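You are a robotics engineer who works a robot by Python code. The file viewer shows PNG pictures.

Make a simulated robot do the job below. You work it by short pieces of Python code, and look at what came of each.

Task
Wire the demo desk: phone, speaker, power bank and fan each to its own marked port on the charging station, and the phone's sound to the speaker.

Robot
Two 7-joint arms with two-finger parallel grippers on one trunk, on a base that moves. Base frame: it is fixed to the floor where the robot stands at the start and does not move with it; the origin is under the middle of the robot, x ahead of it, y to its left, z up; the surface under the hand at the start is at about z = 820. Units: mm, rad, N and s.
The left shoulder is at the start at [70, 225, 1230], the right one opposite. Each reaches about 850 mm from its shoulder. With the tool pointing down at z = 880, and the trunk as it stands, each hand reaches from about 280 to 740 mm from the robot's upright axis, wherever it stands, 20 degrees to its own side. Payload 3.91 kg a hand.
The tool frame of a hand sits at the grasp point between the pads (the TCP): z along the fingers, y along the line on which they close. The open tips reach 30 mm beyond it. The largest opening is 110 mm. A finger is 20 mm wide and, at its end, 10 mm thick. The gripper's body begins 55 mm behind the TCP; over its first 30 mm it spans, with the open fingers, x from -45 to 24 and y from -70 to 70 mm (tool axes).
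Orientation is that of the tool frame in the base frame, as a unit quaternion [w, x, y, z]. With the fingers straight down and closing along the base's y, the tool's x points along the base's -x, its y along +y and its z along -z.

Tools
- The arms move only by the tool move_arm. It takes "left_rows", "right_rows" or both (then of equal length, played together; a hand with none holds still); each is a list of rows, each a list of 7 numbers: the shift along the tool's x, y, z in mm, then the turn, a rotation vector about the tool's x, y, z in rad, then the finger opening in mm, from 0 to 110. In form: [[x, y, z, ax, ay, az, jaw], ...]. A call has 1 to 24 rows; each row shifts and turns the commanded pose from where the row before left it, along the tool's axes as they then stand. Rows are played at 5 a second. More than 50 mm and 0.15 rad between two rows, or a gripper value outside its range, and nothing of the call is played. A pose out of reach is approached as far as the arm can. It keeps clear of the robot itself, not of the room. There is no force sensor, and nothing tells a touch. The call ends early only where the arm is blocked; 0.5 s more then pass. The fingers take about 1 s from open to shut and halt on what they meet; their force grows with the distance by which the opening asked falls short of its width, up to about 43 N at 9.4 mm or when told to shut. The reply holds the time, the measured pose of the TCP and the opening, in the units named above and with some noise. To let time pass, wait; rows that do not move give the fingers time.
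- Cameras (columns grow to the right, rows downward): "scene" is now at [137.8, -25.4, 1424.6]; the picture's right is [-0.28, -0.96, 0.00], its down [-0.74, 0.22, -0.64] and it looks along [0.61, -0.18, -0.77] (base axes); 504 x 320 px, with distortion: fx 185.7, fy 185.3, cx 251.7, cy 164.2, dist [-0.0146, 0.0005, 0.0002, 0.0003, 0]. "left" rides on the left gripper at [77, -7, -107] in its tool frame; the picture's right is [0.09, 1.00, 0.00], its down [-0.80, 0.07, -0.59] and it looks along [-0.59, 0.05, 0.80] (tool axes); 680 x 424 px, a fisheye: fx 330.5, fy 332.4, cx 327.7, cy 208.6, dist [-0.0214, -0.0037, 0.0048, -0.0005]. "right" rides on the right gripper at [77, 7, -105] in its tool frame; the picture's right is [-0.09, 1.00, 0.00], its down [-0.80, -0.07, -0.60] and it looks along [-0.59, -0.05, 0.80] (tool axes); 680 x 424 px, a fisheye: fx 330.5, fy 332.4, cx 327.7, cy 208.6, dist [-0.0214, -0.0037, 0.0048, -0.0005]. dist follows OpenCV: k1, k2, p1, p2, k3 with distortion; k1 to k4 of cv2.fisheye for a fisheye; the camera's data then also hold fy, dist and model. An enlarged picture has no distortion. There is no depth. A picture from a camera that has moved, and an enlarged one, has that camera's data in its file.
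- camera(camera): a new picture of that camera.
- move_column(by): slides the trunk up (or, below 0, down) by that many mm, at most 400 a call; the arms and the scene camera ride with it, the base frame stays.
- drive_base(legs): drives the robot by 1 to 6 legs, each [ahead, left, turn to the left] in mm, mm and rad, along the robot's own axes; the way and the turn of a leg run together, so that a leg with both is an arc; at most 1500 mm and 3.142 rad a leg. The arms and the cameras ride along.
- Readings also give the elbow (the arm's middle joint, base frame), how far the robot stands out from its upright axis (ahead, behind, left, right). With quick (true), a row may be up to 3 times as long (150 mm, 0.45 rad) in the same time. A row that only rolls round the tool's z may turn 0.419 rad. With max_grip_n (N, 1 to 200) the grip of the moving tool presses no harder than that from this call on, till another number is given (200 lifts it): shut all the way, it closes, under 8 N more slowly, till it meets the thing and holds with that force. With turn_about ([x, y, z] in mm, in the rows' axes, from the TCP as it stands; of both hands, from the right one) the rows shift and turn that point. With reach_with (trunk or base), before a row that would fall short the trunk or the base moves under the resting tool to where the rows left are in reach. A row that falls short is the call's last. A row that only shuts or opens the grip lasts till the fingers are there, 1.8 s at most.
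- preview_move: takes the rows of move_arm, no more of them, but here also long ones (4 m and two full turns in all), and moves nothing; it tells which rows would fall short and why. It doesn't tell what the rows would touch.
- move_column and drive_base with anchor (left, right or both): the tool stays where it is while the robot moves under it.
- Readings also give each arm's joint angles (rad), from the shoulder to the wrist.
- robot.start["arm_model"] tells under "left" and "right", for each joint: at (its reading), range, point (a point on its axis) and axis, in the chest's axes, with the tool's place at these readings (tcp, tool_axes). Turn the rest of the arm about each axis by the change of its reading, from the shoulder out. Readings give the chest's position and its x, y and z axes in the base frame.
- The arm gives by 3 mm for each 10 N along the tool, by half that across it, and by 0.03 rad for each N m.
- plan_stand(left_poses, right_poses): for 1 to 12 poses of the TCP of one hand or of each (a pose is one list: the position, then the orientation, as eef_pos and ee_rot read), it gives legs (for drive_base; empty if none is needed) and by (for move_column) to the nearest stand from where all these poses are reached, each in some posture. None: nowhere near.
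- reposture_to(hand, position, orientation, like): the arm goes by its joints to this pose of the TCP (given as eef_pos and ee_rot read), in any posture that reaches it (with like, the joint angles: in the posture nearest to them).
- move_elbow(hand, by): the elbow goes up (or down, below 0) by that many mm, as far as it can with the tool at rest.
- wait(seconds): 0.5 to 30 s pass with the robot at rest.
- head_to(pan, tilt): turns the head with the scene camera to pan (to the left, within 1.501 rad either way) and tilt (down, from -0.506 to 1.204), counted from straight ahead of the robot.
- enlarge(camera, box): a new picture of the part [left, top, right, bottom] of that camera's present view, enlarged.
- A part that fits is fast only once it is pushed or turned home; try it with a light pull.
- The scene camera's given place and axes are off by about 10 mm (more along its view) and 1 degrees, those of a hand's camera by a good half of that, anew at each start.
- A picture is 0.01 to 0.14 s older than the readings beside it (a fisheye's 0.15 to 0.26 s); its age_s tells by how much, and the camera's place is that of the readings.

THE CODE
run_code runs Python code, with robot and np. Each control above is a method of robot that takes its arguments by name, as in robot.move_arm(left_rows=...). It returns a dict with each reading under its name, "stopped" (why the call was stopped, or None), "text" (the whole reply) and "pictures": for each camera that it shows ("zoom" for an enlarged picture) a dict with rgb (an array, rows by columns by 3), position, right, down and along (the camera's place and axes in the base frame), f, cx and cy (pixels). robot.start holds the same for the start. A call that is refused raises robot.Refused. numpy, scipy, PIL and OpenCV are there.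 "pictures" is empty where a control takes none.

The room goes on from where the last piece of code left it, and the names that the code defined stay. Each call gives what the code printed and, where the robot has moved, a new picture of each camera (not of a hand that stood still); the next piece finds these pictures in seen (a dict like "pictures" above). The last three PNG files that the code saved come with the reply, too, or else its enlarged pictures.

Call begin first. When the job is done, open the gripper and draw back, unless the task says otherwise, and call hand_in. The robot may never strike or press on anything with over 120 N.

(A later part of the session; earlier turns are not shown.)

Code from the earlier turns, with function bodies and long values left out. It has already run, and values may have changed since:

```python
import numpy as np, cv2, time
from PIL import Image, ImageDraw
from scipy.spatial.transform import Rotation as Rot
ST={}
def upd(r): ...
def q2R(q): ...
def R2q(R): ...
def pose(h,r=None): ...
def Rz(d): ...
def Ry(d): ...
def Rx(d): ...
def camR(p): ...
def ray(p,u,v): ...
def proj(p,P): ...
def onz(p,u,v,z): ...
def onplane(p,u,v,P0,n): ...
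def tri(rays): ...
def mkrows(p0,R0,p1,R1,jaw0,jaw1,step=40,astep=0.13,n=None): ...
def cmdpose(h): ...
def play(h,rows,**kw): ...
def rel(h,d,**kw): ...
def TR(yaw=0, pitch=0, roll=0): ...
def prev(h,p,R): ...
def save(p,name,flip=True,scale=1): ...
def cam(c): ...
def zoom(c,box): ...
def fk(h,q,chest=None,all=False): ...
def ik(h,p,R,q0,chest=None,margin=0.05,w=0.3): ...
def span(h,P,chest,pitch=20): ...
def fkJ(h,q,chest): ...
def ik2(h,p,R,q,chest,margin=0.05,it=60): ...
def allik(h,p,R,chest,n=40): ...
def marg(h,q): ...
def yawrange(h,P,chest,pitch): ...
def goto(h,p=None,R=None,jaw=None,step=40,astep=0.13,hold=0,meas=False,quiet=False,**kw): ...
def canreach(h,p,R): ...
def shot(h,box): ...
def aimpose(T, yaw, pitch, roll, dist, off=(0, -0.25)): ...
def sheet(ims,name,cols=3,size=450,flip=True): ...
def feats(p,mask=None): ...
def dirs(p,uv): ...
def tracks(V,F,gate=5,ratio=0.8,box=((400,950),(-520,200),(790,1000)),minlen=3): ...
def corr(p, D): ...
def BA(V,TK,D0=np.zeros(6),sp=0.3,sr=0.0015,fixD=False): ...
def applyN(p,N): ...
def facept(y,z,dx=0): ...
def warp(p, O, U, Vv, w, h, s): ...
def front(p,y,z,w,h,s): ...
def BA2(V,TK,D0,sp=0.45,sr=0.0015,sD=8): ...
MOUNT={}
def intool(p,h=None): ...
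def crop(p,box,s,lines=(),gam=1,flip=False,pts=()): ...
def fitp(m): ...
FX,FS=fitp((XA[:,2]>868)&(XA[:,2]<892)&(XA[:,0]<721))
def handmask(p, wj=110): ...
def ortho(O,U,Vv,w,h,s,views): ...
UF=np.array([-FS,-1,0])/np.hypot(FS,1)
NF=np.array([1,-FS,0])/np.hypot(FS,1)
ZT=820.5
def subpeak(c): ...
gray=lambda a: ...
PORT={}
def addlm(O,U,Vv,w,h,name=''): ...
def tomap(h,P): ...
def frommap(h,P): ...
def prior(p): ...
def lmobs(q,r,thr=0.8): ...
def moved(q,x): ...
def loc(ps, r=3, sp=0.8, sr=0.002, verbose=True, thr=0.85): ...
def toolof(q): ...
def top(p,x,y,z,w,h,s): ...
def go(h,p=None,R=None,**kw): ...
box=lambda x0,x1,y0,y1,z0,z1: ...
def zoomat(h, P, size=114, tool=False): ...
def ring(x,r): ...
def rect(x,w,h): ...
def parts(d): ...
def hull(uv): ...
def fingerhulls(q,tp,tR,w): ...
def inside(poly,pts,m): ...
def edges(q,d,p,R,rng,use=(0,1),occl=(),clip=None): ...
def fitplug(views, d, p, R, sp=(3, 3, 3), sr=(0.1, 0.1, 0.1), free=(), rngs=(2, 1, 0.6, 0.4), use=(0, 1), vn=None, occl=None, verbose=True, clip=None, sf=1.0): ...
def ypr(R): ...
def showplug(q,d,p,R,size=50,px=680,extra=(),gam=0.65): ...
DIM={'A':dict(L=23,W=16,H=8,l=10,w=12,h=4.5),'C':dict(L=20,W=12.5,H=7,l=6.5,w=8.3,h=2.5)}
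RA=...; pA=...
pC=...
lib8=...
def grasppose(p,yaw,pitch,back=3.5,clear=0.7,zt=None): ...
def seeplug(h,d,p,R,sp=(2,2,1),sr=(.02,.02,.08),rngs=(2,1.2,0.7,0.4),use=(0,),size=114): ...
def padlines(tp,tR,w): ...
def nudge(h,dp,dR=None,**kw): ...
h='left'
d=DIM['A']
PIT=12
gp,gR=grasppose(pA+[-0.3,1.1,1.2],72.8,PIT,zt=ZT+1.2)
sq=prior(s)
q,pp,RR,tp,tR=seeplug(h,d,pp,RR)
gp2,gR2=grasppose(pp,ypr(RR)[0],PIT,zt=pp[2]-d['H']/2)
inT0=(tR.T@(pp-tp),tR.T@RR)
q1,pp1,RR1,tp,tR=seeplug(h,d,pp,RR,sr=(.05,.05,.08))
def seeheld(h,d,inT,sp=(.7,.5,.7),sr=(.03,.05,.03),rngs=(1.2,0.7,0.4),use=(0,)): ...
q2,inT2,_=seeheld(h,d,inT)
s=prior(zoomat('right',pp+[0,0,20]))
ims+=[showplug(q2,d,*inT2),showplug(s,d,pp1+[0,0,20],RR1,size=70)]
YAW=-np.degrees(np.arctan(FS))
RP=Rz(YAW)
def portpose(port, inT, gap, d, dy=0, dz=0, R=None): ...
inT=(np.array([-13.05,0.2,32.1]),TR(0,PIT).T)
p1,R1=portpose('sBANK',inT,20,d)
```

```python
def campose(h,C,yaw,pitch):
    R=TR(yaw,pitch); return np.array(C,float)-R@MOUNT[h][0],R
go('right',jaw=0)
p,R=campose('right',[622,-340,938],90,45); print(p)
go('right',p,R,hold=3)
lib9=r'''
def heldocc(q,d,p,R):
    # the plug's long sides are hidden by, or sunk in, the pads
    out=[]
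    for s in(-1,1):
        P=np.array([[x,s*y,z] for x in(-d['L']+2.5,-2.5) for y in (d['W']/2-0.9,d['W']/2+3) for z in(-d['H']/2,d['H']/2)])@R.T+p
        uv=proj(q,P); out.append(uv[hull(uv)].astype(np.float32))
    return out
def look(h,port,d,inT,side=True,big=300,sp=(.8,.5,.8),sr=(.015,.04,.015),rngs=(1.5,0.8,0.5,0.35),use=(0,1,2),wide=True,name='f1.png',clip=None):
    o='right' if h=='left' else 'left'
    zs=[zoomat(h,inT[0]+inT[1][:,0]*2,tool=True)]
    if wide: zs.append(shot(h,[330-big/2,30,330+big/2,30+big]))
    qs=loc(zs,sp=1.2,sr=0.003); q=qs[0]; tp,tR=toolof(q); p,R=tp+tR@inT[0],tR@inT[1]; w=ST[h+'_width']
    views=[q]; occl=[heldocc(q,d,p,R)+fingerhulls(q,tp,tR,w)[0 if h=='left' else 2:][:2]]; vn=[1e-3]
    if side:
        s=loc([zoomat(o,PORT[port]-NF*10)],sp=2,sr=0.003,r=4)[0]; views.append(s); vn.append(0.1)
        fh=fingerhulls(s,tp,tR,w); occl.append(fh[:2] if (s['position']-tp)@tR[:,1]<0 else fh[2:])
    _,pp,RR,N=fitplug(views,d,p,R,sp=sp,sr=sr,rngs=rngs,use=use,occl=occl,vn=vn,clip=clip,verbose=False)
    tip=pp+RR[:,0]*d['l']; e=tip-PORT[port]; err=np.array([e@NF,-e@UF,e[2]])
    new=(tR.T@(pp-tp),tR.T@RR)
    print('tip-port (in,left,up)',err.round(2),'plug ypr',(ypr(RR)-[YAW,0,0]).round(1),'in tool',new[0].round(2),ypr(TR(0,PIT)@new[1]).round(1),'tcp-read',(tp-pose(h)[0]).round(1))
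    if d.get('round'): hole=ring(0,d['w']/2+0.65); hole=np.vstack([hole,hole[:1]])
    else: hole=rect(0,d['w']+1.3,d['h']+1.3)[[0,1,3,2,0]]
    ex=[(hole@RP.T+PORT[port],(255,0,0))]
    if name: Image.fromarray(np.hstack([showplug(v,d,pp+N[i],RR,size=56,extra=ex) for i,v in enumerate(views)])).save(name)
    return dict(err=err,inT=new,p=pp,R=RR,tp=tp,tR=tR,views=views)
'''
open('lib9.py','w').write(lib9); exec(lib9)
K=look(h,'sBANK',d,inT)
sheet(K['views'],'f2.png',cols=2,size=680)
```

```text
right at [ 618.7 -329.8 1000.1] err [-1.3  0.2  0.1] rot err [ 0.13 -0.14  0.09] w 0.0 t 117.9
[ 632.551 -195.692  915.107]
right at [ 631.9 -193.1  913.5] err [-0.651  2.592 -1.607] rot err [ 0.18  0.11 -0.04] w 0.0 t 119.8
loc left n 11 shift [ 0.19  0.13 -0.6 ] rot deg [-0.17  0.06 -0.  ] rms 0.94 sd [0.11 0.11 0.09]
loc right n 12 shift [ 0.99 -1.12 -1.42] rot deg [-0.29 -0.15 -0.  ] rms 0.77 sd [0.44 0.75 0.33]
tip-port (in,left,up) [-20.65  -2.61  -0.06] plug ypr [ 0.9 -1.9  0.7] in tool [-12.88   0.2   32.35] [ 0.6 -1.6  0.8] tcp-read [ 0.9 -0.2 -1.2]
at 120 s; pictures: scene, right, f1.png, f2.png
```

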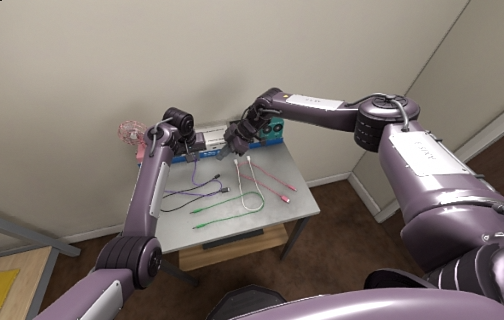

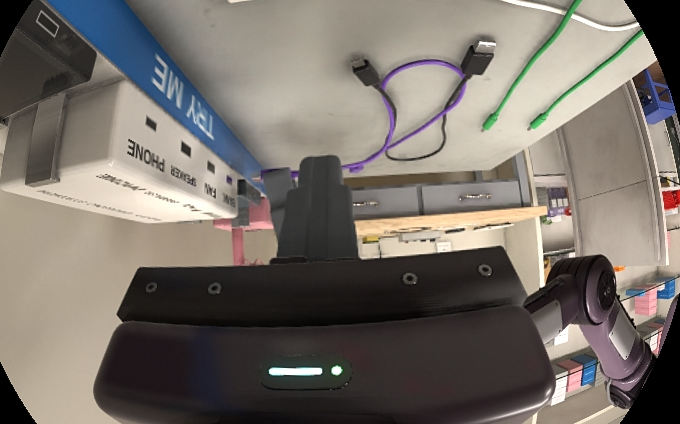

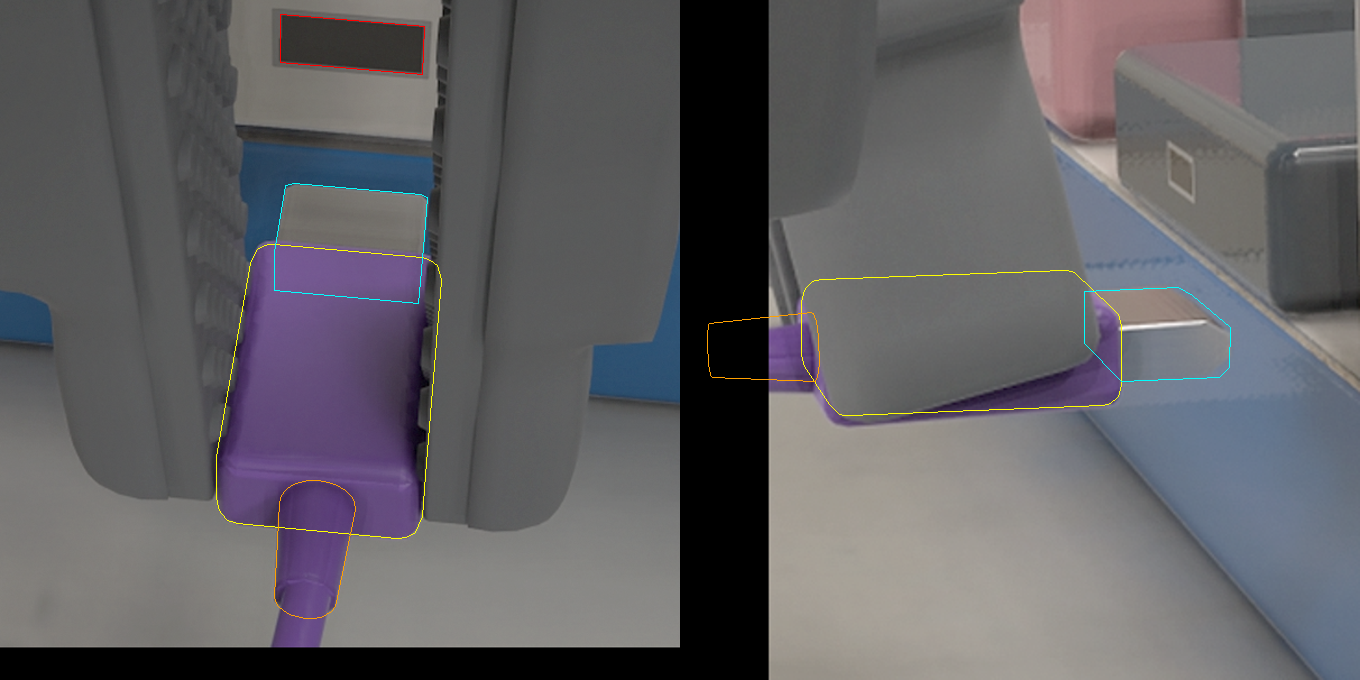

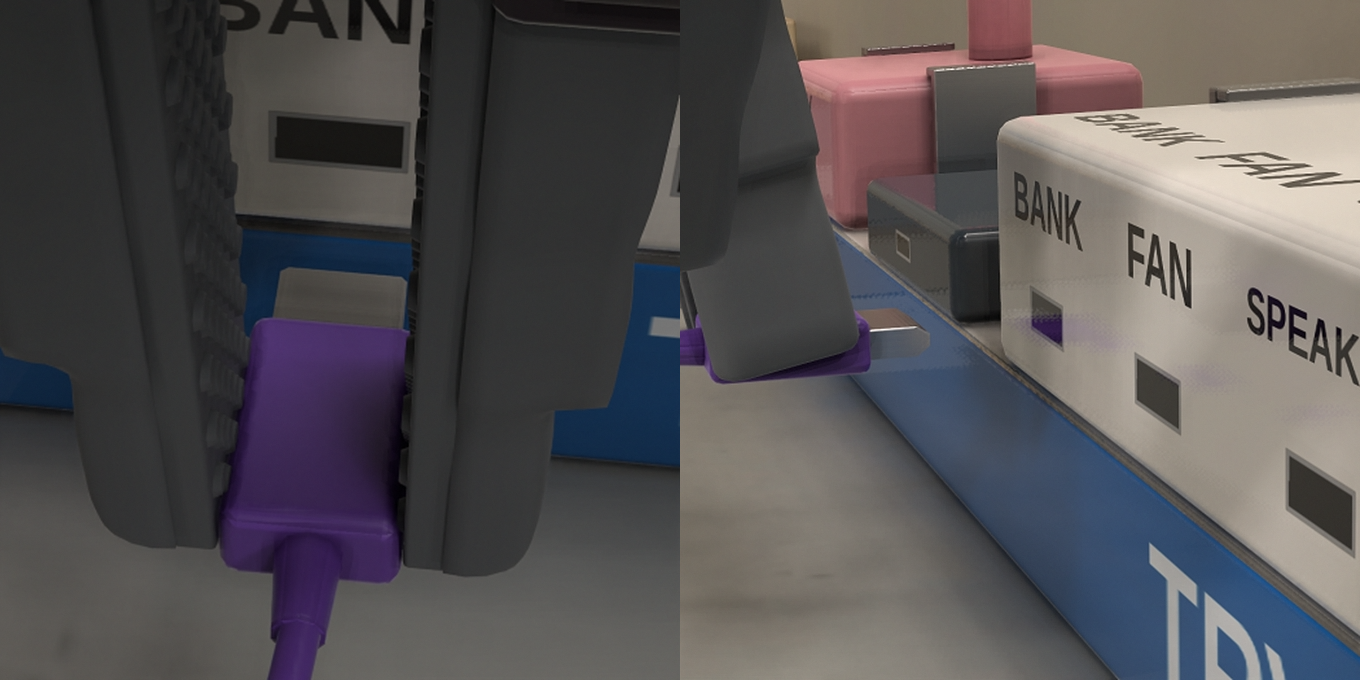

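```python
DIM['A'].update(l=8.8,cl=1.5,c=0.7); d=DIM['A']
def fingerhulls(q,tp,tR,w):
    out=[]
    for sg in(-1,1):
        for P in ([[x,sg*y,z] for x in(-10.1,10.1) for y in (w/2-0.2,w/2+4) for z in (-55,28.7)]+[[x,sg*(w/2+10),z] for x in(-10,10) for z in(-55,27)],[[x,sg*y,z] for x in(-10.3,10.3) for y in (w/2,w/2+16) for z in (-55,3)]):
            uv=proj(q,np.array(P)@tR.T+tp); out.append(uv[hull(uv)].astype(np.float32))
    return out
def step(K,gap,hold=3,**kw):
    e=K['err']; dp=NF*(-gap-e[0])+UF*e[1]-np.array([0,0,e[2]]); print('step',dp.round(2)); return nudge(h,dp,hold=hold,**kw)
inT=(np.array([-13.0,0.2,32.1]),TR(0,PIT).T)
step(K,8)
K=look(h,'sBANK',d,inT)
```

```text
step [12.71  2.33  0.06]
left at [679.7 -81.8 898.4] err [-0.361 -1.844  0.386] rot err [-0.13 -0.17  0.34] w 14.3 t 121.0
loc left n 22 shift [ 0.41 -0.25 -0.27] rot deg [-0.03  0.03 -0.06] rms 0.6 sd [0.05 0.04 0.05]
loc right n 11 shift [ 1.17 -0.62 -1.41] rot deg [-0.25 -0.08  0.03] rms 0.61 sd [0.5  0.85 0.35]
tip-port (in,left,up) [-6.19  0.75  0.47] plug ypr [0.7 0.4 0.3] in tool [-13.32   0.15  32.35] [0.3 0.3 0.5] tcp-read [ 1.3 -0.1  0.1]
at 121 s; pictures: scene, left, f1.png
```

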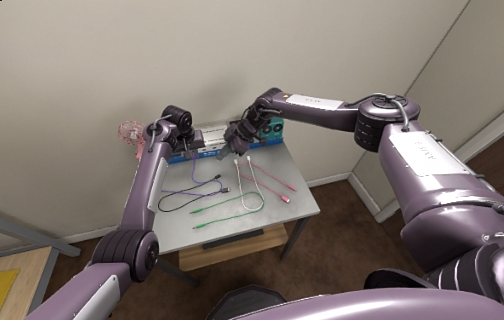

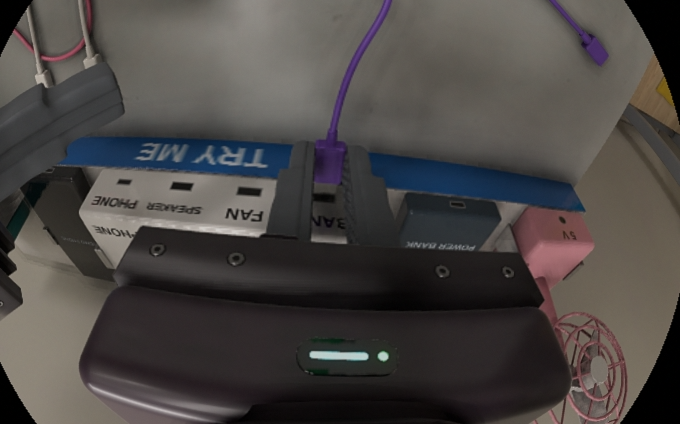

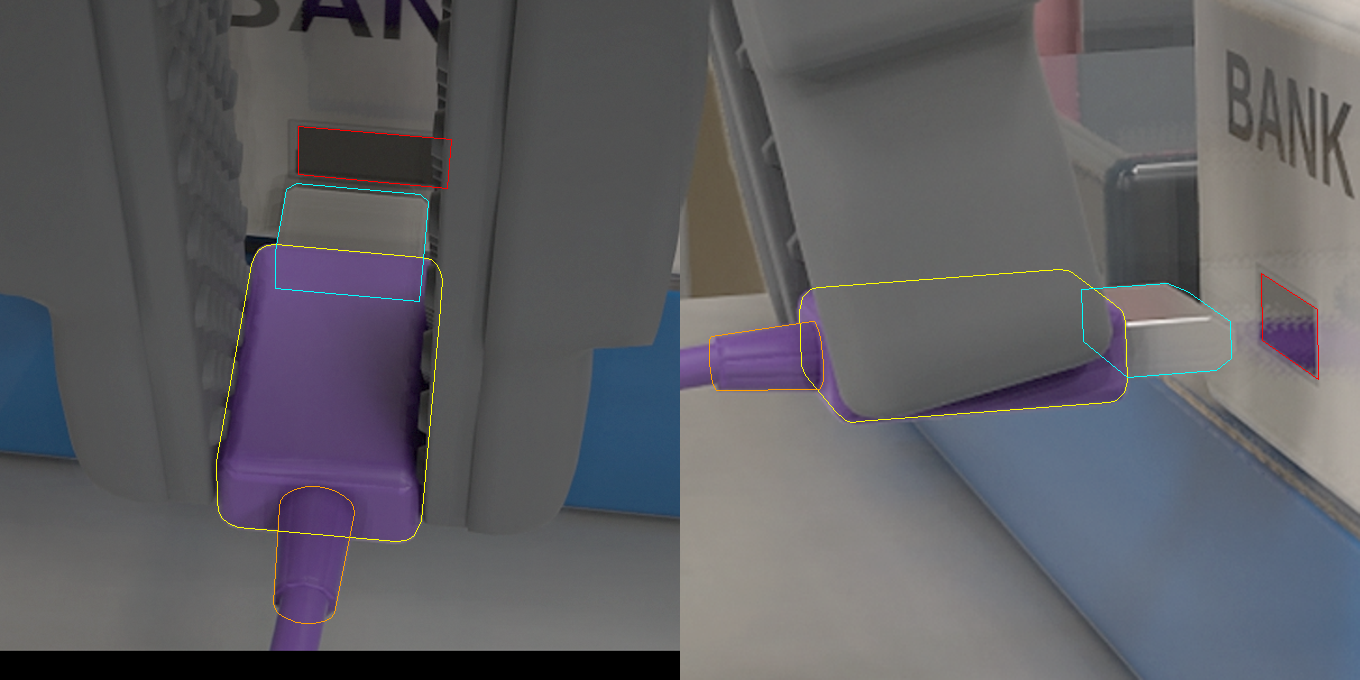

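```python
inT=K['inT']
upd(robot.wait(seconds=1.5)); K=look(h,'sBANK',d,inT,name=None)
step(K,4); K=look(h,'sBANK',d,inT,name=None)
step(K,2); K=look(h,'sBANK',d,inT)
```

```text
loc left n 21 shift [ 0.28 -0.16 -0.1 ] rot deg [-0.03  0.02 -0.06] rms 0.58 sd [0.05 0.04 0.05]
loc right n 12 shift [ 1.1  -0.41 -1.38] rot deg [-0.25 -0.08  0.05] rms 0.59 sd [0.38 0.63 0.29]
tip-port (in,left,up) [-6.38  0.76  0.43] plug ypr [0.7 0.4 0.4] in tool [-13.36   0.16  32.45] [0.3 0.3 0.6] tcp-read [ 1.3 -0.1  0.1]
step [ 2.36 -0.81 -0.43]
left at [682.4 -83.6 898.8] err [-0.024 -2.831  1.219] rot err [-0.13 -0.17  0.34] w 14.3 t 123.6
loc left n 21 shift [ 0.04 -0.33 -0.23] rot deg [-0.05 -0.03 -0.04] rms 0.54 sd [0.05 0.04 0.05]
loc right n 12 shift [ 1.15 -0.51 -1.43] rot deg [-0.24 -0.07  0.05] rms 0.59 sd [0.38 0.64 0.29]
tip-port (in,left,up) [-4.52 -0.08  0.42] plug ypr [0.7 0.2 0.5] in tool [-13.36   0.16  32.47] [0.3 0.1 0.7] tcp-read [ 0.2  0.8 -0.2]
step [ 2.52  0.03 -0.42]
left at [684.3 -81.6 897.7] err [-0.64  -0.857  0.544] rot err [-0.13 -0.17  0.34] w 14.3 t 124.5
loc left n 21 shift [-1.07  0.83  0.39] rot deg [-0.09  0.    0.03] rms 0.65 sd [0.05 0.04 0.05]
loc right n 10 shift [ 1.08 -0.46 -1.25] rot deg [-0.24 -0.06  0.05] rms 0.63 sd [0.39 0.66 0.29]
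tip-port (in,left,up) [-1.94  0.75 -0.72] plug ypr [0.7 0.3 0.5] in tool [-13.37   0.16  32.46] [0.3 0.2 0.6] tcp-read [ 0.9 -0.5 -0.3]
at 125 s; pictures: scene, left, f1.png
```

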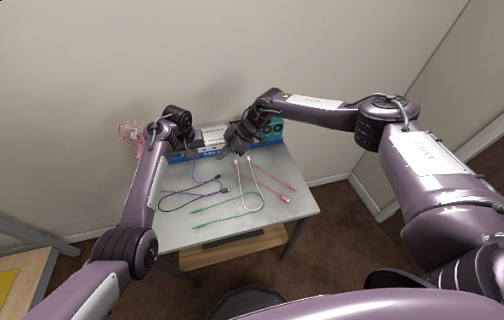

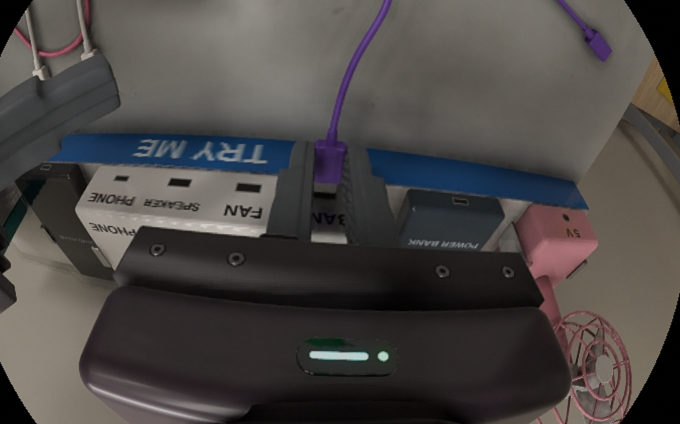

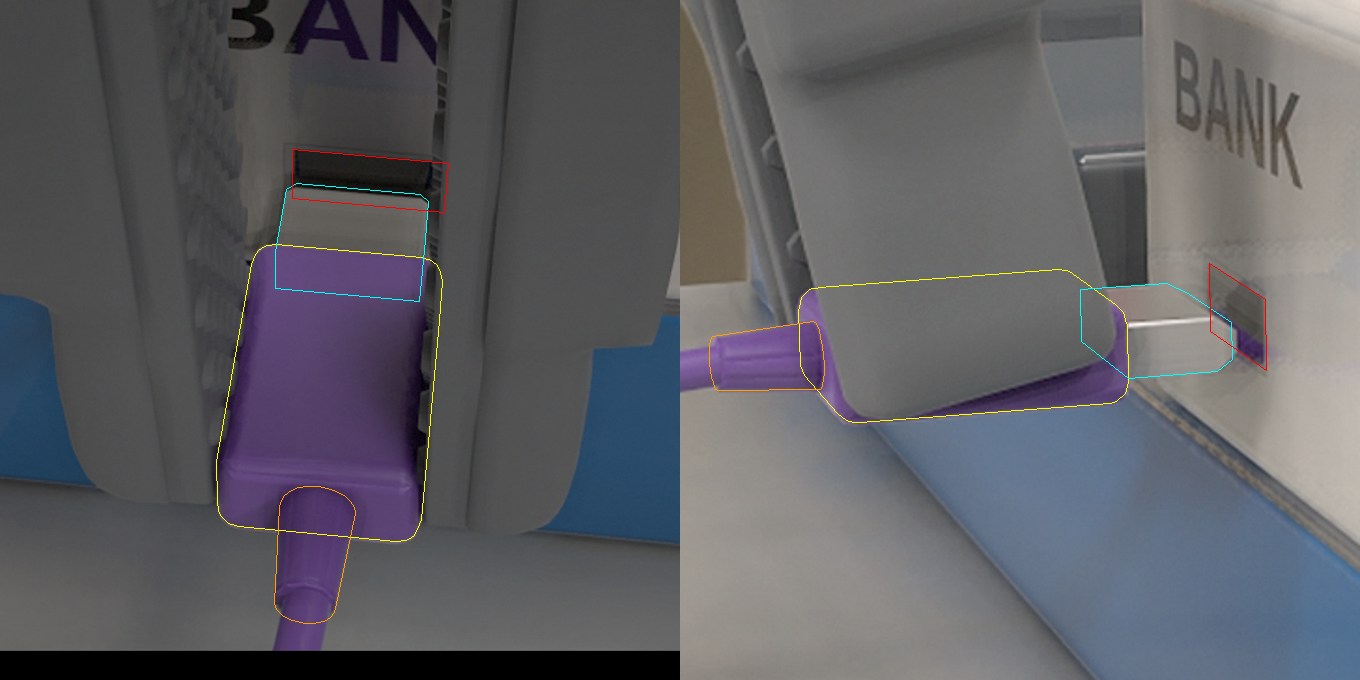

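```python
step(K,1.2); K=look(h,'sBANK',d,inT,name=None)
step(K,-2,step=1.5); K=look(h,'sBANK',d,inT,clip=0.3)
```

```text
step [ 0.73 -0.77  0.72]
left at [684.6 -81.9 898.5] err [-1.068 -0.39   0.622] rot err [-0.13 -0.17  0.34] w 14.3 t 125.6
loc left n 20 shift [-0.2  -0.52  0.27] rot deg [-0.07 -0.   -0.05] rms 0.53 sd [0.05 0.04 0.05]
loc right n 10 shift [ 1.1  -0.48 -1.37] rot deg [-0.24 -0.06  0.04] rms 0.62 sd [0.38 0.65 0.29]
tip-port (in,left,up) [-1.4   0.13  0.43] plug ypr [0.7 0.4 0.6] in tool [-13.37   0.16  32.46] [0.3 0.3 0.7] tcp-read [ 1.1 -0.8  0.1]
step [ 3.39 -0.21 -0.43]
left at [687.9 -82.  899.3] err [-1.161 -0.283  1.856] rot err [-0.13 -0.06  0.34] w 14.3 t 126.9
loc left n 20 shift [-0.22  0.27 -0.07] rot deg [-0.04 -0.1   0.03] rms 0.54 sd [0.05 0.04 0.05]
loc right n 11 shift [ 1.03 -0.52 -1.34] rot deg [-0.24 -0.06  0.04] rms 0.6 sd [0.39 0.67 0.3 ]
tip-port (in,left,up) [ 1.24 -0.23  0.49] plug ypr [0.7 0.9 0.9] in tool [-13.29   0.16  32.24] [0.3 1.  1. ] tcp-read [ 0.7 -1.1 -0.9]
at 127 s; pictures: scene, left, f1.png
```

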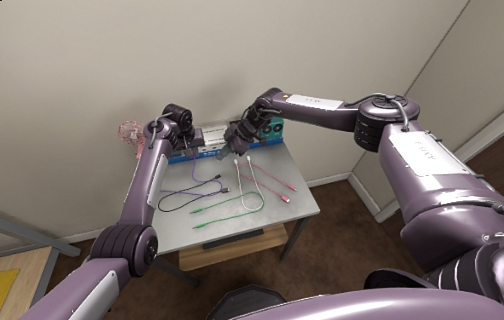

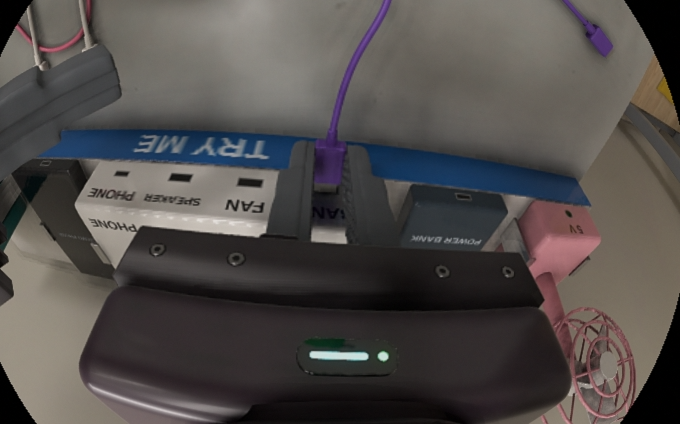

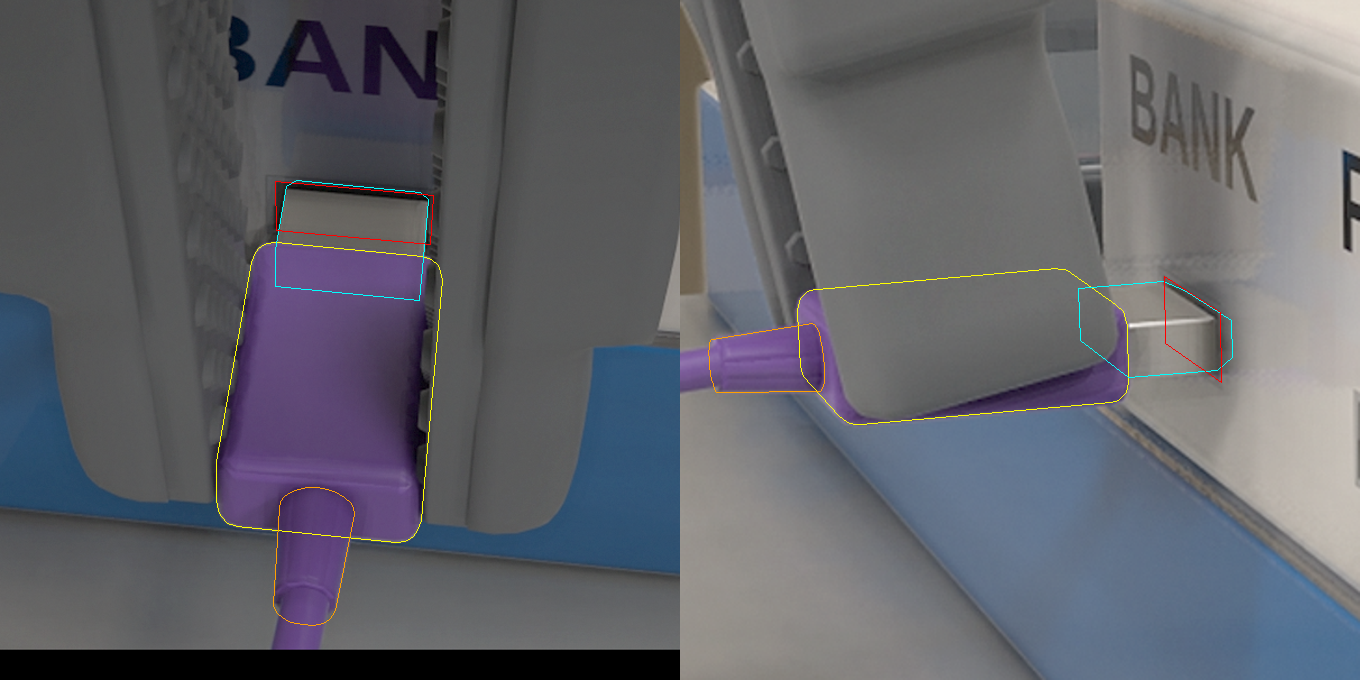

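```python
step(K,-5,step=1.5); K=look(h,'sBANK',d,K['inT'],clip=0.3)
```

```text
step [ 3.76  0.15 -0.49]
left at [690.7 -82.7 899.4] err [-2.126 -1.129  2.442] rot err [-0.03  0.18  0.47] w 14.3 t 128.2
loc left n 20 shift [-0.67 -0.41  0.26] rot deg [-0.08 -0.04 -0.04] rms 0.46 sd [0.05 0.04 0.05]
loc right n 11 shift [ 0.74 -0.43 -0.65] rot deg [-0.14 -0.08 -0.04] rms 0.61 sd [0.4  0.67 0.3 ]
tip-port (in,left,up) [ 3.18 -0.06  0.53] plug ypr [0.8 0.8 1.4] in tool [-13.26   0.17  32.18] [0.3 1.  1.4] tcp-read [-0.1 -0.4 -0.9]
at 128 s; pictures: scene, f1.png
```

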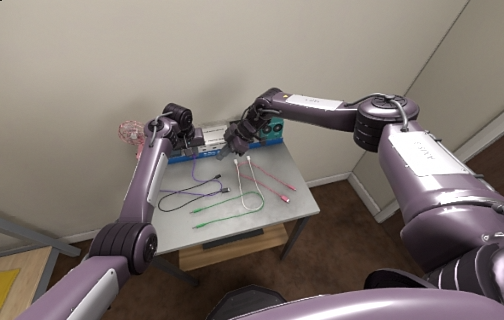

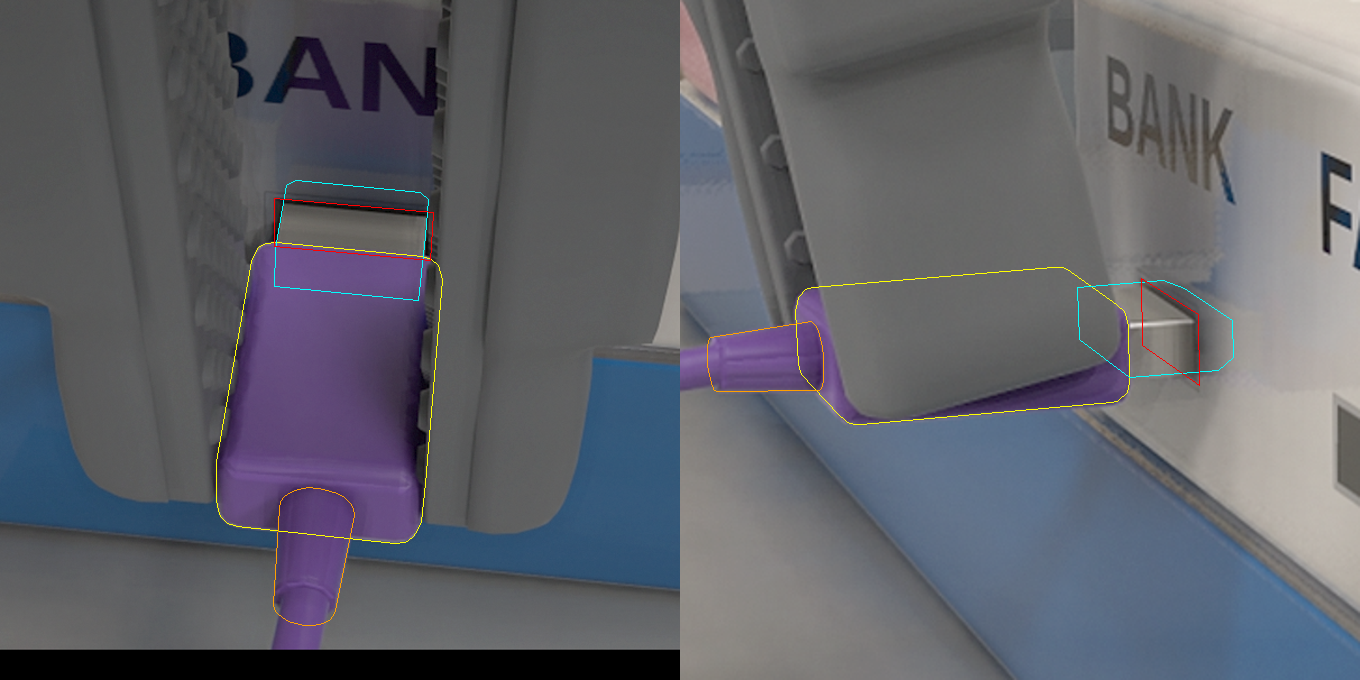

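```python
nudge(h,NF*3+[0,0,0.3],step=1.5,hold=3); K=look(h,'sBANK',d,K['inT'],clip=0.3)
```

```text
left at [692.7 -83.2 898.4] err [-3.125 -1.562  1.142] rot err [0.1  0.63 0.37] w 14.3 t 129.5
loc left n 20 shift [-0.13 -0.23  1.41] rot deg [-0.05 -0.06 -0.01] rms 0.43 sd [0.05 0.04 0.05]
loc right n 10 shift [ 0.84 -0.41 -0.63] rot deg [-0.12 -0.06 -0.03] rms 0.63 sd [0.53 0.87 0.36]
tip-port (in,left,up) [ 4.63 -0.04  0.58] plug ypr [0.8 0.5 1.5] in tool [-13.26   0.17  32.14] [0.4 1.1 1.5] tcp-read [-0.4  0.1  0.3]
at 130 s; pictures: scene, f1.png
```

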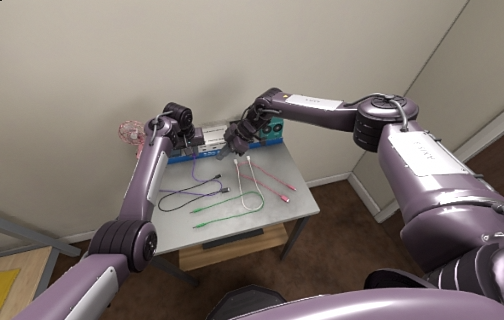

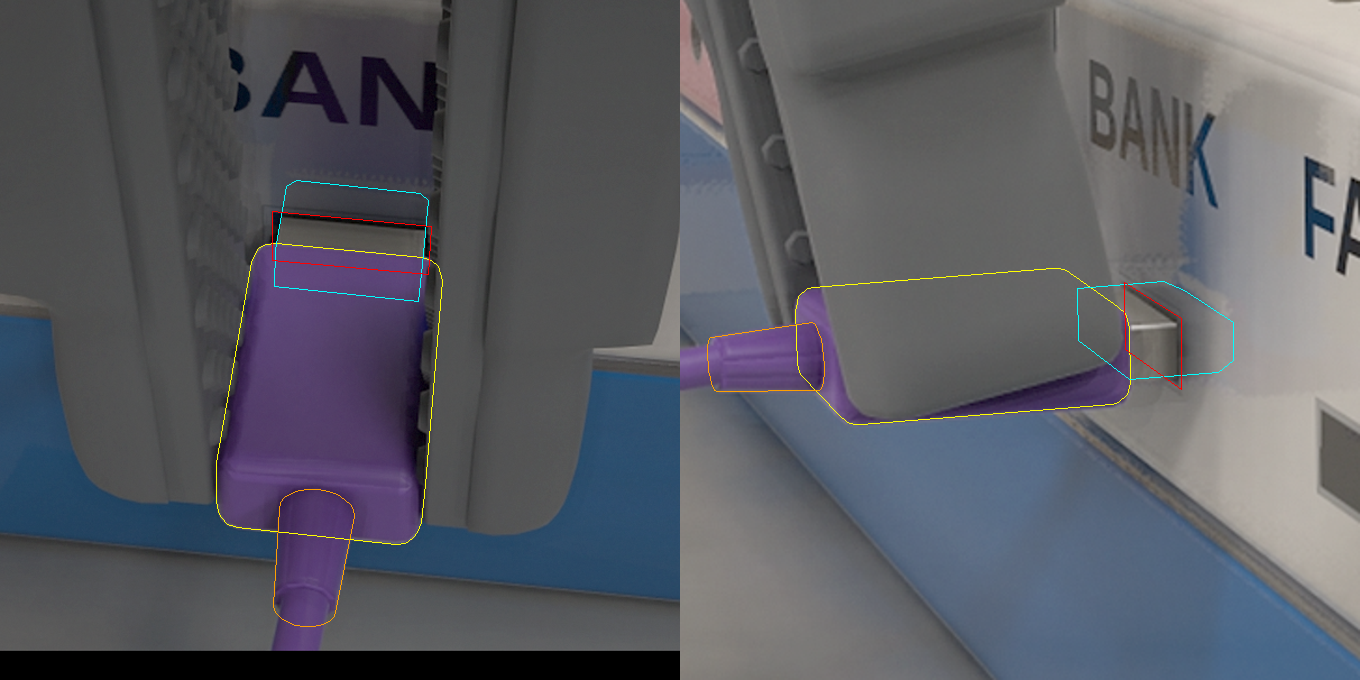

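```python
nudge(h,NF*4,step=1.5,hold=3); K=look(h,'sBANK',d,K['inT'],clip=0.3)
```

```text
left at [696.7 -82.3 898.4] err [-3.124 -0.573  1.142] rot err [0.1  0.63 0.37] w 14.3 t 130.8
loc left n 20 shift [-0.04  0.55  0.31] rot deg [-0.08 -0.08  0.05] rms 0.47 sd [0.05 0.03 0.05]
loc right n 7 shift [ 0.87 -0.32 -0.61] rot deg [-0.11 -0.06 -0.06] rms 0.75 sd [0.54 0.93 0.37]
tip-port (in,left,up) [ 8.73 -0.02  0.57] plug ypr [0.8 0.5 1.7] in tool [-13.26   0.17  32.14] [0.4 1.1 1.7] tcp-read [-0.3 -0.9  0.2]
at 131 s; pictures: scene, left, f1.png
```

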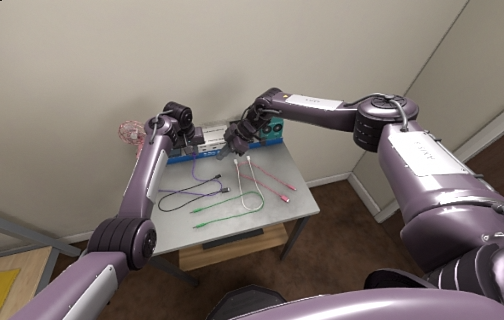

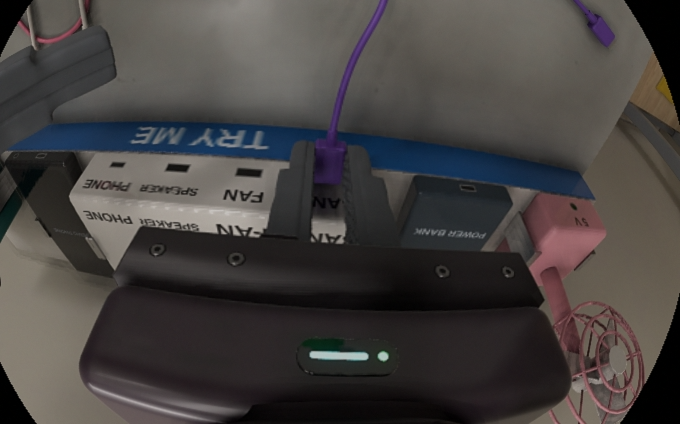

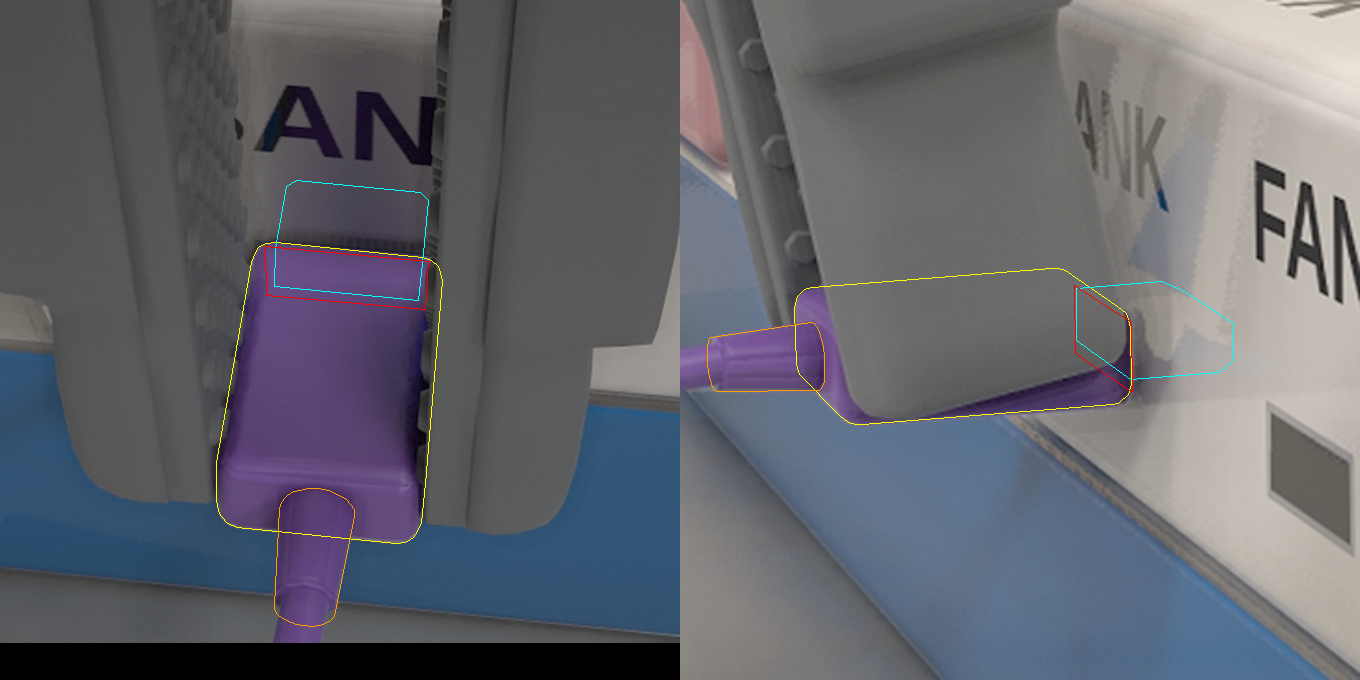

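```python
nudge(h,NF*2.5,step=1.5,hold=2); K=look(h,'sBANK',d,K['inT'],clip=0.3,name=None)
nudge(h,-NF*6,step=2,hold=2); K=look(h,'sBANK',d,K['inT'],clip=0.3,name=None)
nudge(h,-NF*1.5,step=2,hold=2); K=look(h,'sBANK',d,K['inT'],clip=0.3)
```

```text
left at [697.1 -82.3 898.6] err [-5.224 -0.517  1.342] rot err [0.12 1.09 0.25] w 14.3 t 131.7
loc left n 20 shift [ 0.19 -0.37  0.42] rot deg [ 0.02 -0.04 -0.05] rms 0.46 sd [0.05 0.03 0.05]
loc right n 8 shift [ 1.26 -0.3  -0.46] rot deg [-0.15 -0.07 -0.09] rms 0.69 sd [0.41 0.7  0.3 ]
tip-port (in,left,up) [8.85 0.11 0.16] plug ypr [ 0.8 -0.5  1.5] in tool [-13.21   0.27  32.42] [0.6 0.5 1.4] tcp-read [-0.4 -0.8  0.2]
left at [696.6 -82.2 898.2] err [ 0.275 -0.551  0.942] rot err [-0.13  0.07  0.34] w 14.3 t 133.0
loc left n 20 shift [-0.95  0.03 -0.14] rot deg [-0.06  0.   -0.  ] rms 0.46 sd [0.05 0.03 0.05]
loc right n 8 shift [ 1.15 -0.62 -0.01] rot deg [-0.14 -0.06 -0.08] rms 0.68 sd [0.4  0.71 0.29]
tip-port (in,left,up) [8.84 0.13 0.28] plug ypr [0.9 0.4 1.4] in tool [-13.21   0.28  32.39] [0.6 0.5 1.5] tcp-read [-0.4 -0.8  0.3]
left at [696.3 -82.2 898. ] err [ 1.475 -0.584  0.742] rot err [-0.25 -0.4   0.33] w 14.3 t 133.7
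loc left n 20 shift [ 0.01 -0.17  0.42] rot deg [-0.09 -0.01  0.04] rms 0.46 sd [0.05 0.03 0.05]
loc right n 7 shift [ 1.22 -0.57 -0.03] rot deg [-0.12 -0.06 -0.06] rms 0.74 sd [0.53 0.94 0.36]
tip-port (in,left,up) [8.81 0.04 0.6 ] plug ypr [0.8 1.4 1.4] in tool [-13.26   0.21  32.2 ] [0.4 1.1 1.7] tcp-read [-0.3 -0.8  0.3]
at 134 s; pictures: scene, f1.png
```

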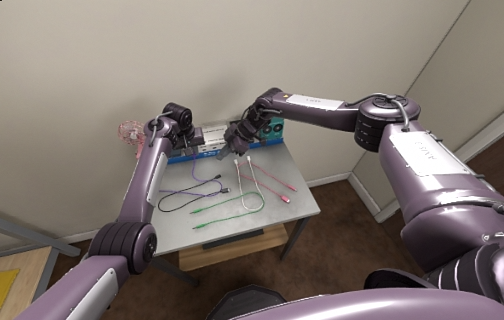

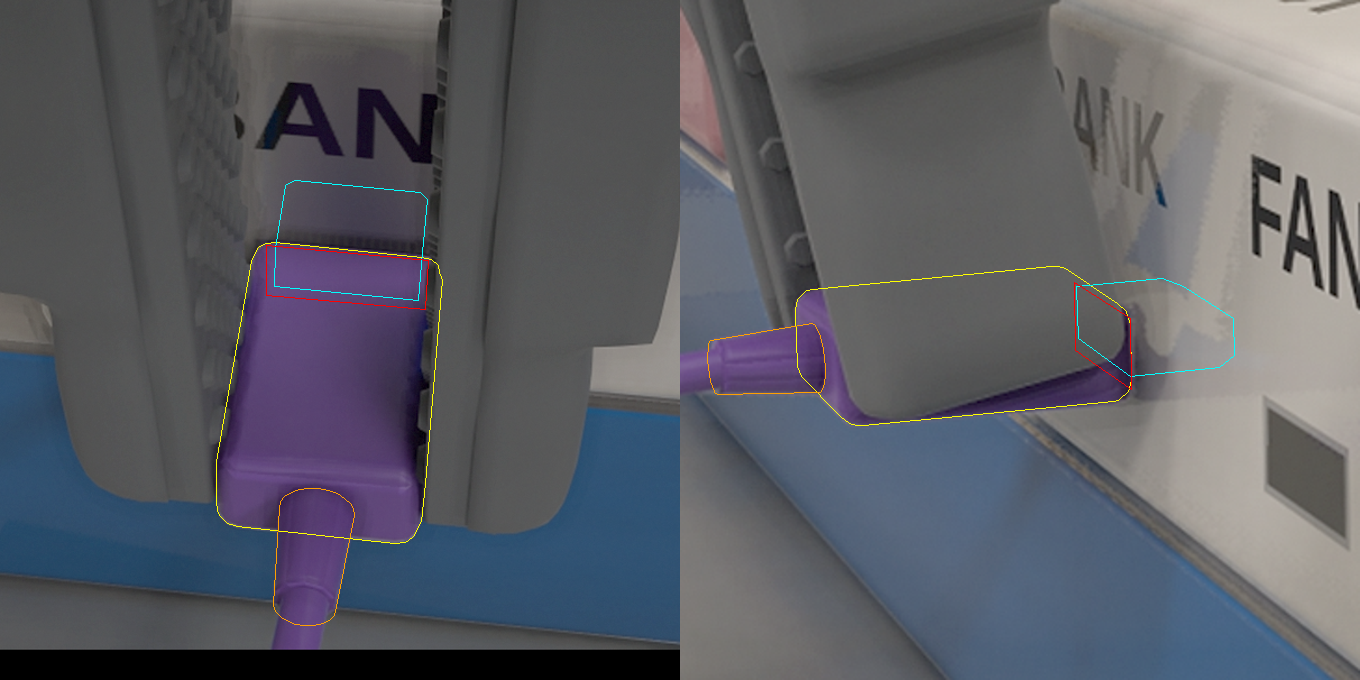

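```python
nudge(h,NF*2.5,step=2,hold=1)
go(h,jaw=26,hold=3)
nudge(h,[-6,0,22],step=10)
nudge(h,[-30,20,30],step=25,hold=1)
def checkplug(cams,port,d,name='f1.png',px=680):
    vs=[]
    for c in cams:
        zs=[zoomat(c,PORT[port]-NF*10),zoomat(c,PORT[port]-NF*10,size=260)]; vs.append(loc(zs,sp=2,sr=0.003,r=4)[0])
    _,pp,RR,N=fitplug(vs,d,PORT[port],RP,sp=(1.5,.4,.4),sr=(.02,.03,.02),rngs=(1.2,0.7,0.4),use=(0,2),verbose=False)
    e=pp-PORT[port]; print(port,'body front to face (in,left,up)',np.round([e@NF,-e@UF,e[2]],2),'ypr',(ypr(RR)-[YAW,0,0]).round(1))
    ims=[showplug(v,d,pp,RR,size=56,px=px) for v in vs]
    if name: Image.fromarray(np.hstack(ims)).save(name)
    return vs
vs=checkplug(['left','right'],'sBANK',d)
save(vs[1],'f2.png')
```

```text
left at [696.5 -82.2 898.2] err [-0.825 -0.528  0.942] rot err [-0.13  0.07  0.34] w 14.3 t 134.4
left at [698.5 -82.5 898.3] err [ 1.175 -0.828  1.042] rot err [-0.02 -0.06  0.36] w 26.2 t 135.8
left at [691.5 -82.9 920. ] err [ 0.175 -1.228  0.742] rot err [-0.02 -0.06  0.36] w 26.2 t 136.7
left at [661.5 -63.4 948.8] err [ 0.175 -1.728 -0.458] rot err [-0.02 -0.06  0.36] w 26.2 t 137.6
loc left n 31 shift [-1.47  0.43  0.21] rot deg [-0.01 -0.18 -0.01] rms 0.54 sd [0.08 0.06 0.06]
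loc right n 40 shift [0.66 0.21 0.83] rot deg [-0.1  -0.05  0.01] rms 0.76 sd [0.07 0.08 0.08]
sBANK body front to face (in,left,up) [-0.06 -0.15  0.3 ] ypr [-0.   0.5  1.1]
at 138 s; pictures: scene, left, f1.png, f2.png
```

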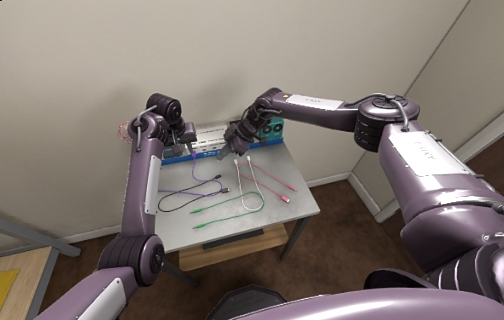

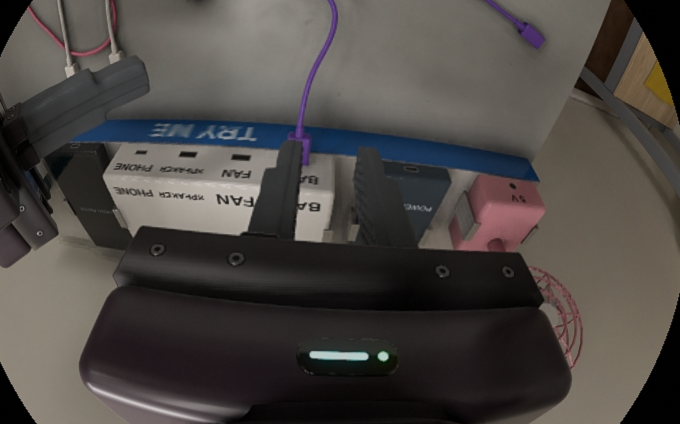

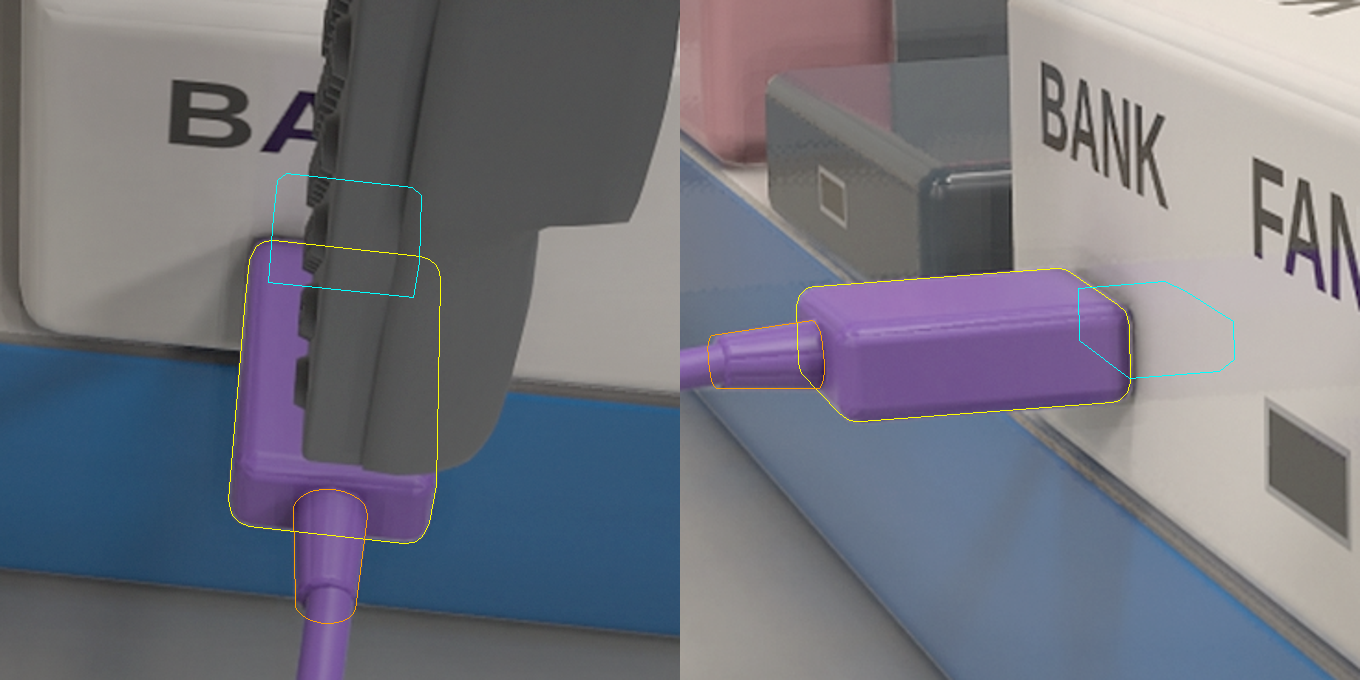

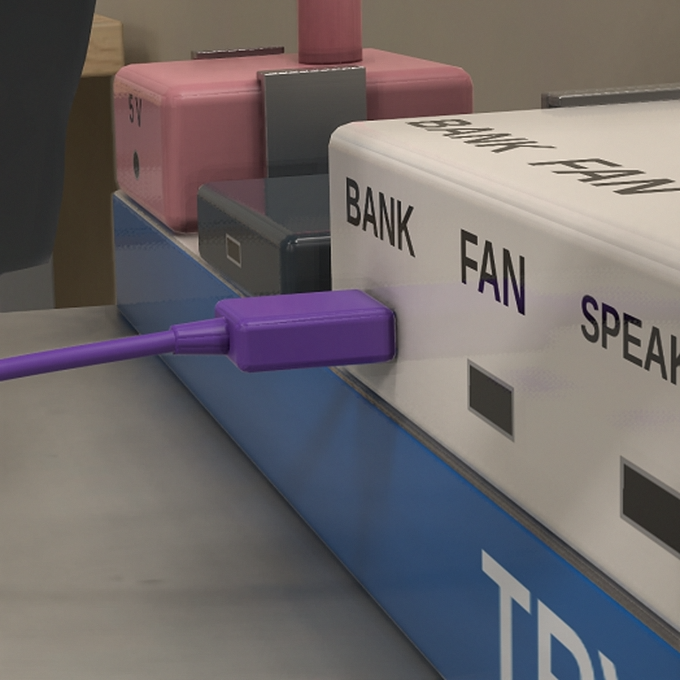

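```python
def topview(p,x,y,w,h,s,z=ZT+4,grid=20):
    im=Image.fromarray((255*(top(p,x,y,z,w,h,s)/255.)**0.75).astype(np.uint8)); dr=ImageDraw.Draw(im)
    for yy in np.arange(np.ceil((y-w/2)/grid)*grid,y+w/2,grid):
        u=(im.width-1)/2+(y-yy)*s; dr.line([(u,0),(u,8)],fill='yellow'); dr.text((u+2,8),'%d'%yy,fill='yellow')
        for xx in np.arange(np.ceil((x-h/2)/grid)*grid,x+h/2,grid):
            v=(im.height-1)/2+(x-xx)*s; dr.point([(u,v),(u+1,v),(u,v+1),(u-1,v),(u,v-1)],fill='yellow')
    for xx in np.arange(np.ceil((x-h/2)/grid)*grid,x+h/2,grid):
        v=(im.height-1)/2+(x-xx)*s; dr.line([(0,v),(8,v)],fill='yellow'); dr.text((10,v-5),'%d'%xx,fill='yellow')
    return np.array(im)
d=DIM['C']
gp,gR=grasppose(pC,66,PIT)
go(h,gp+[0,0,60],gR,jaw=30,step=30,hold=2)
z=zoomat(h,pC,200); Image.fromarray(topview(prior(z),600,95,100,100,7,z=ZT+7.5)).save('f1.png')
```

```text
left at [604.7  85.4 914.3] err [ 0.223 -0.191  1.676] rot err [-0.27 -0.23  0.16] w 30.2 t 140.2
at 140 s; pictures: scene, left, f1.png
```

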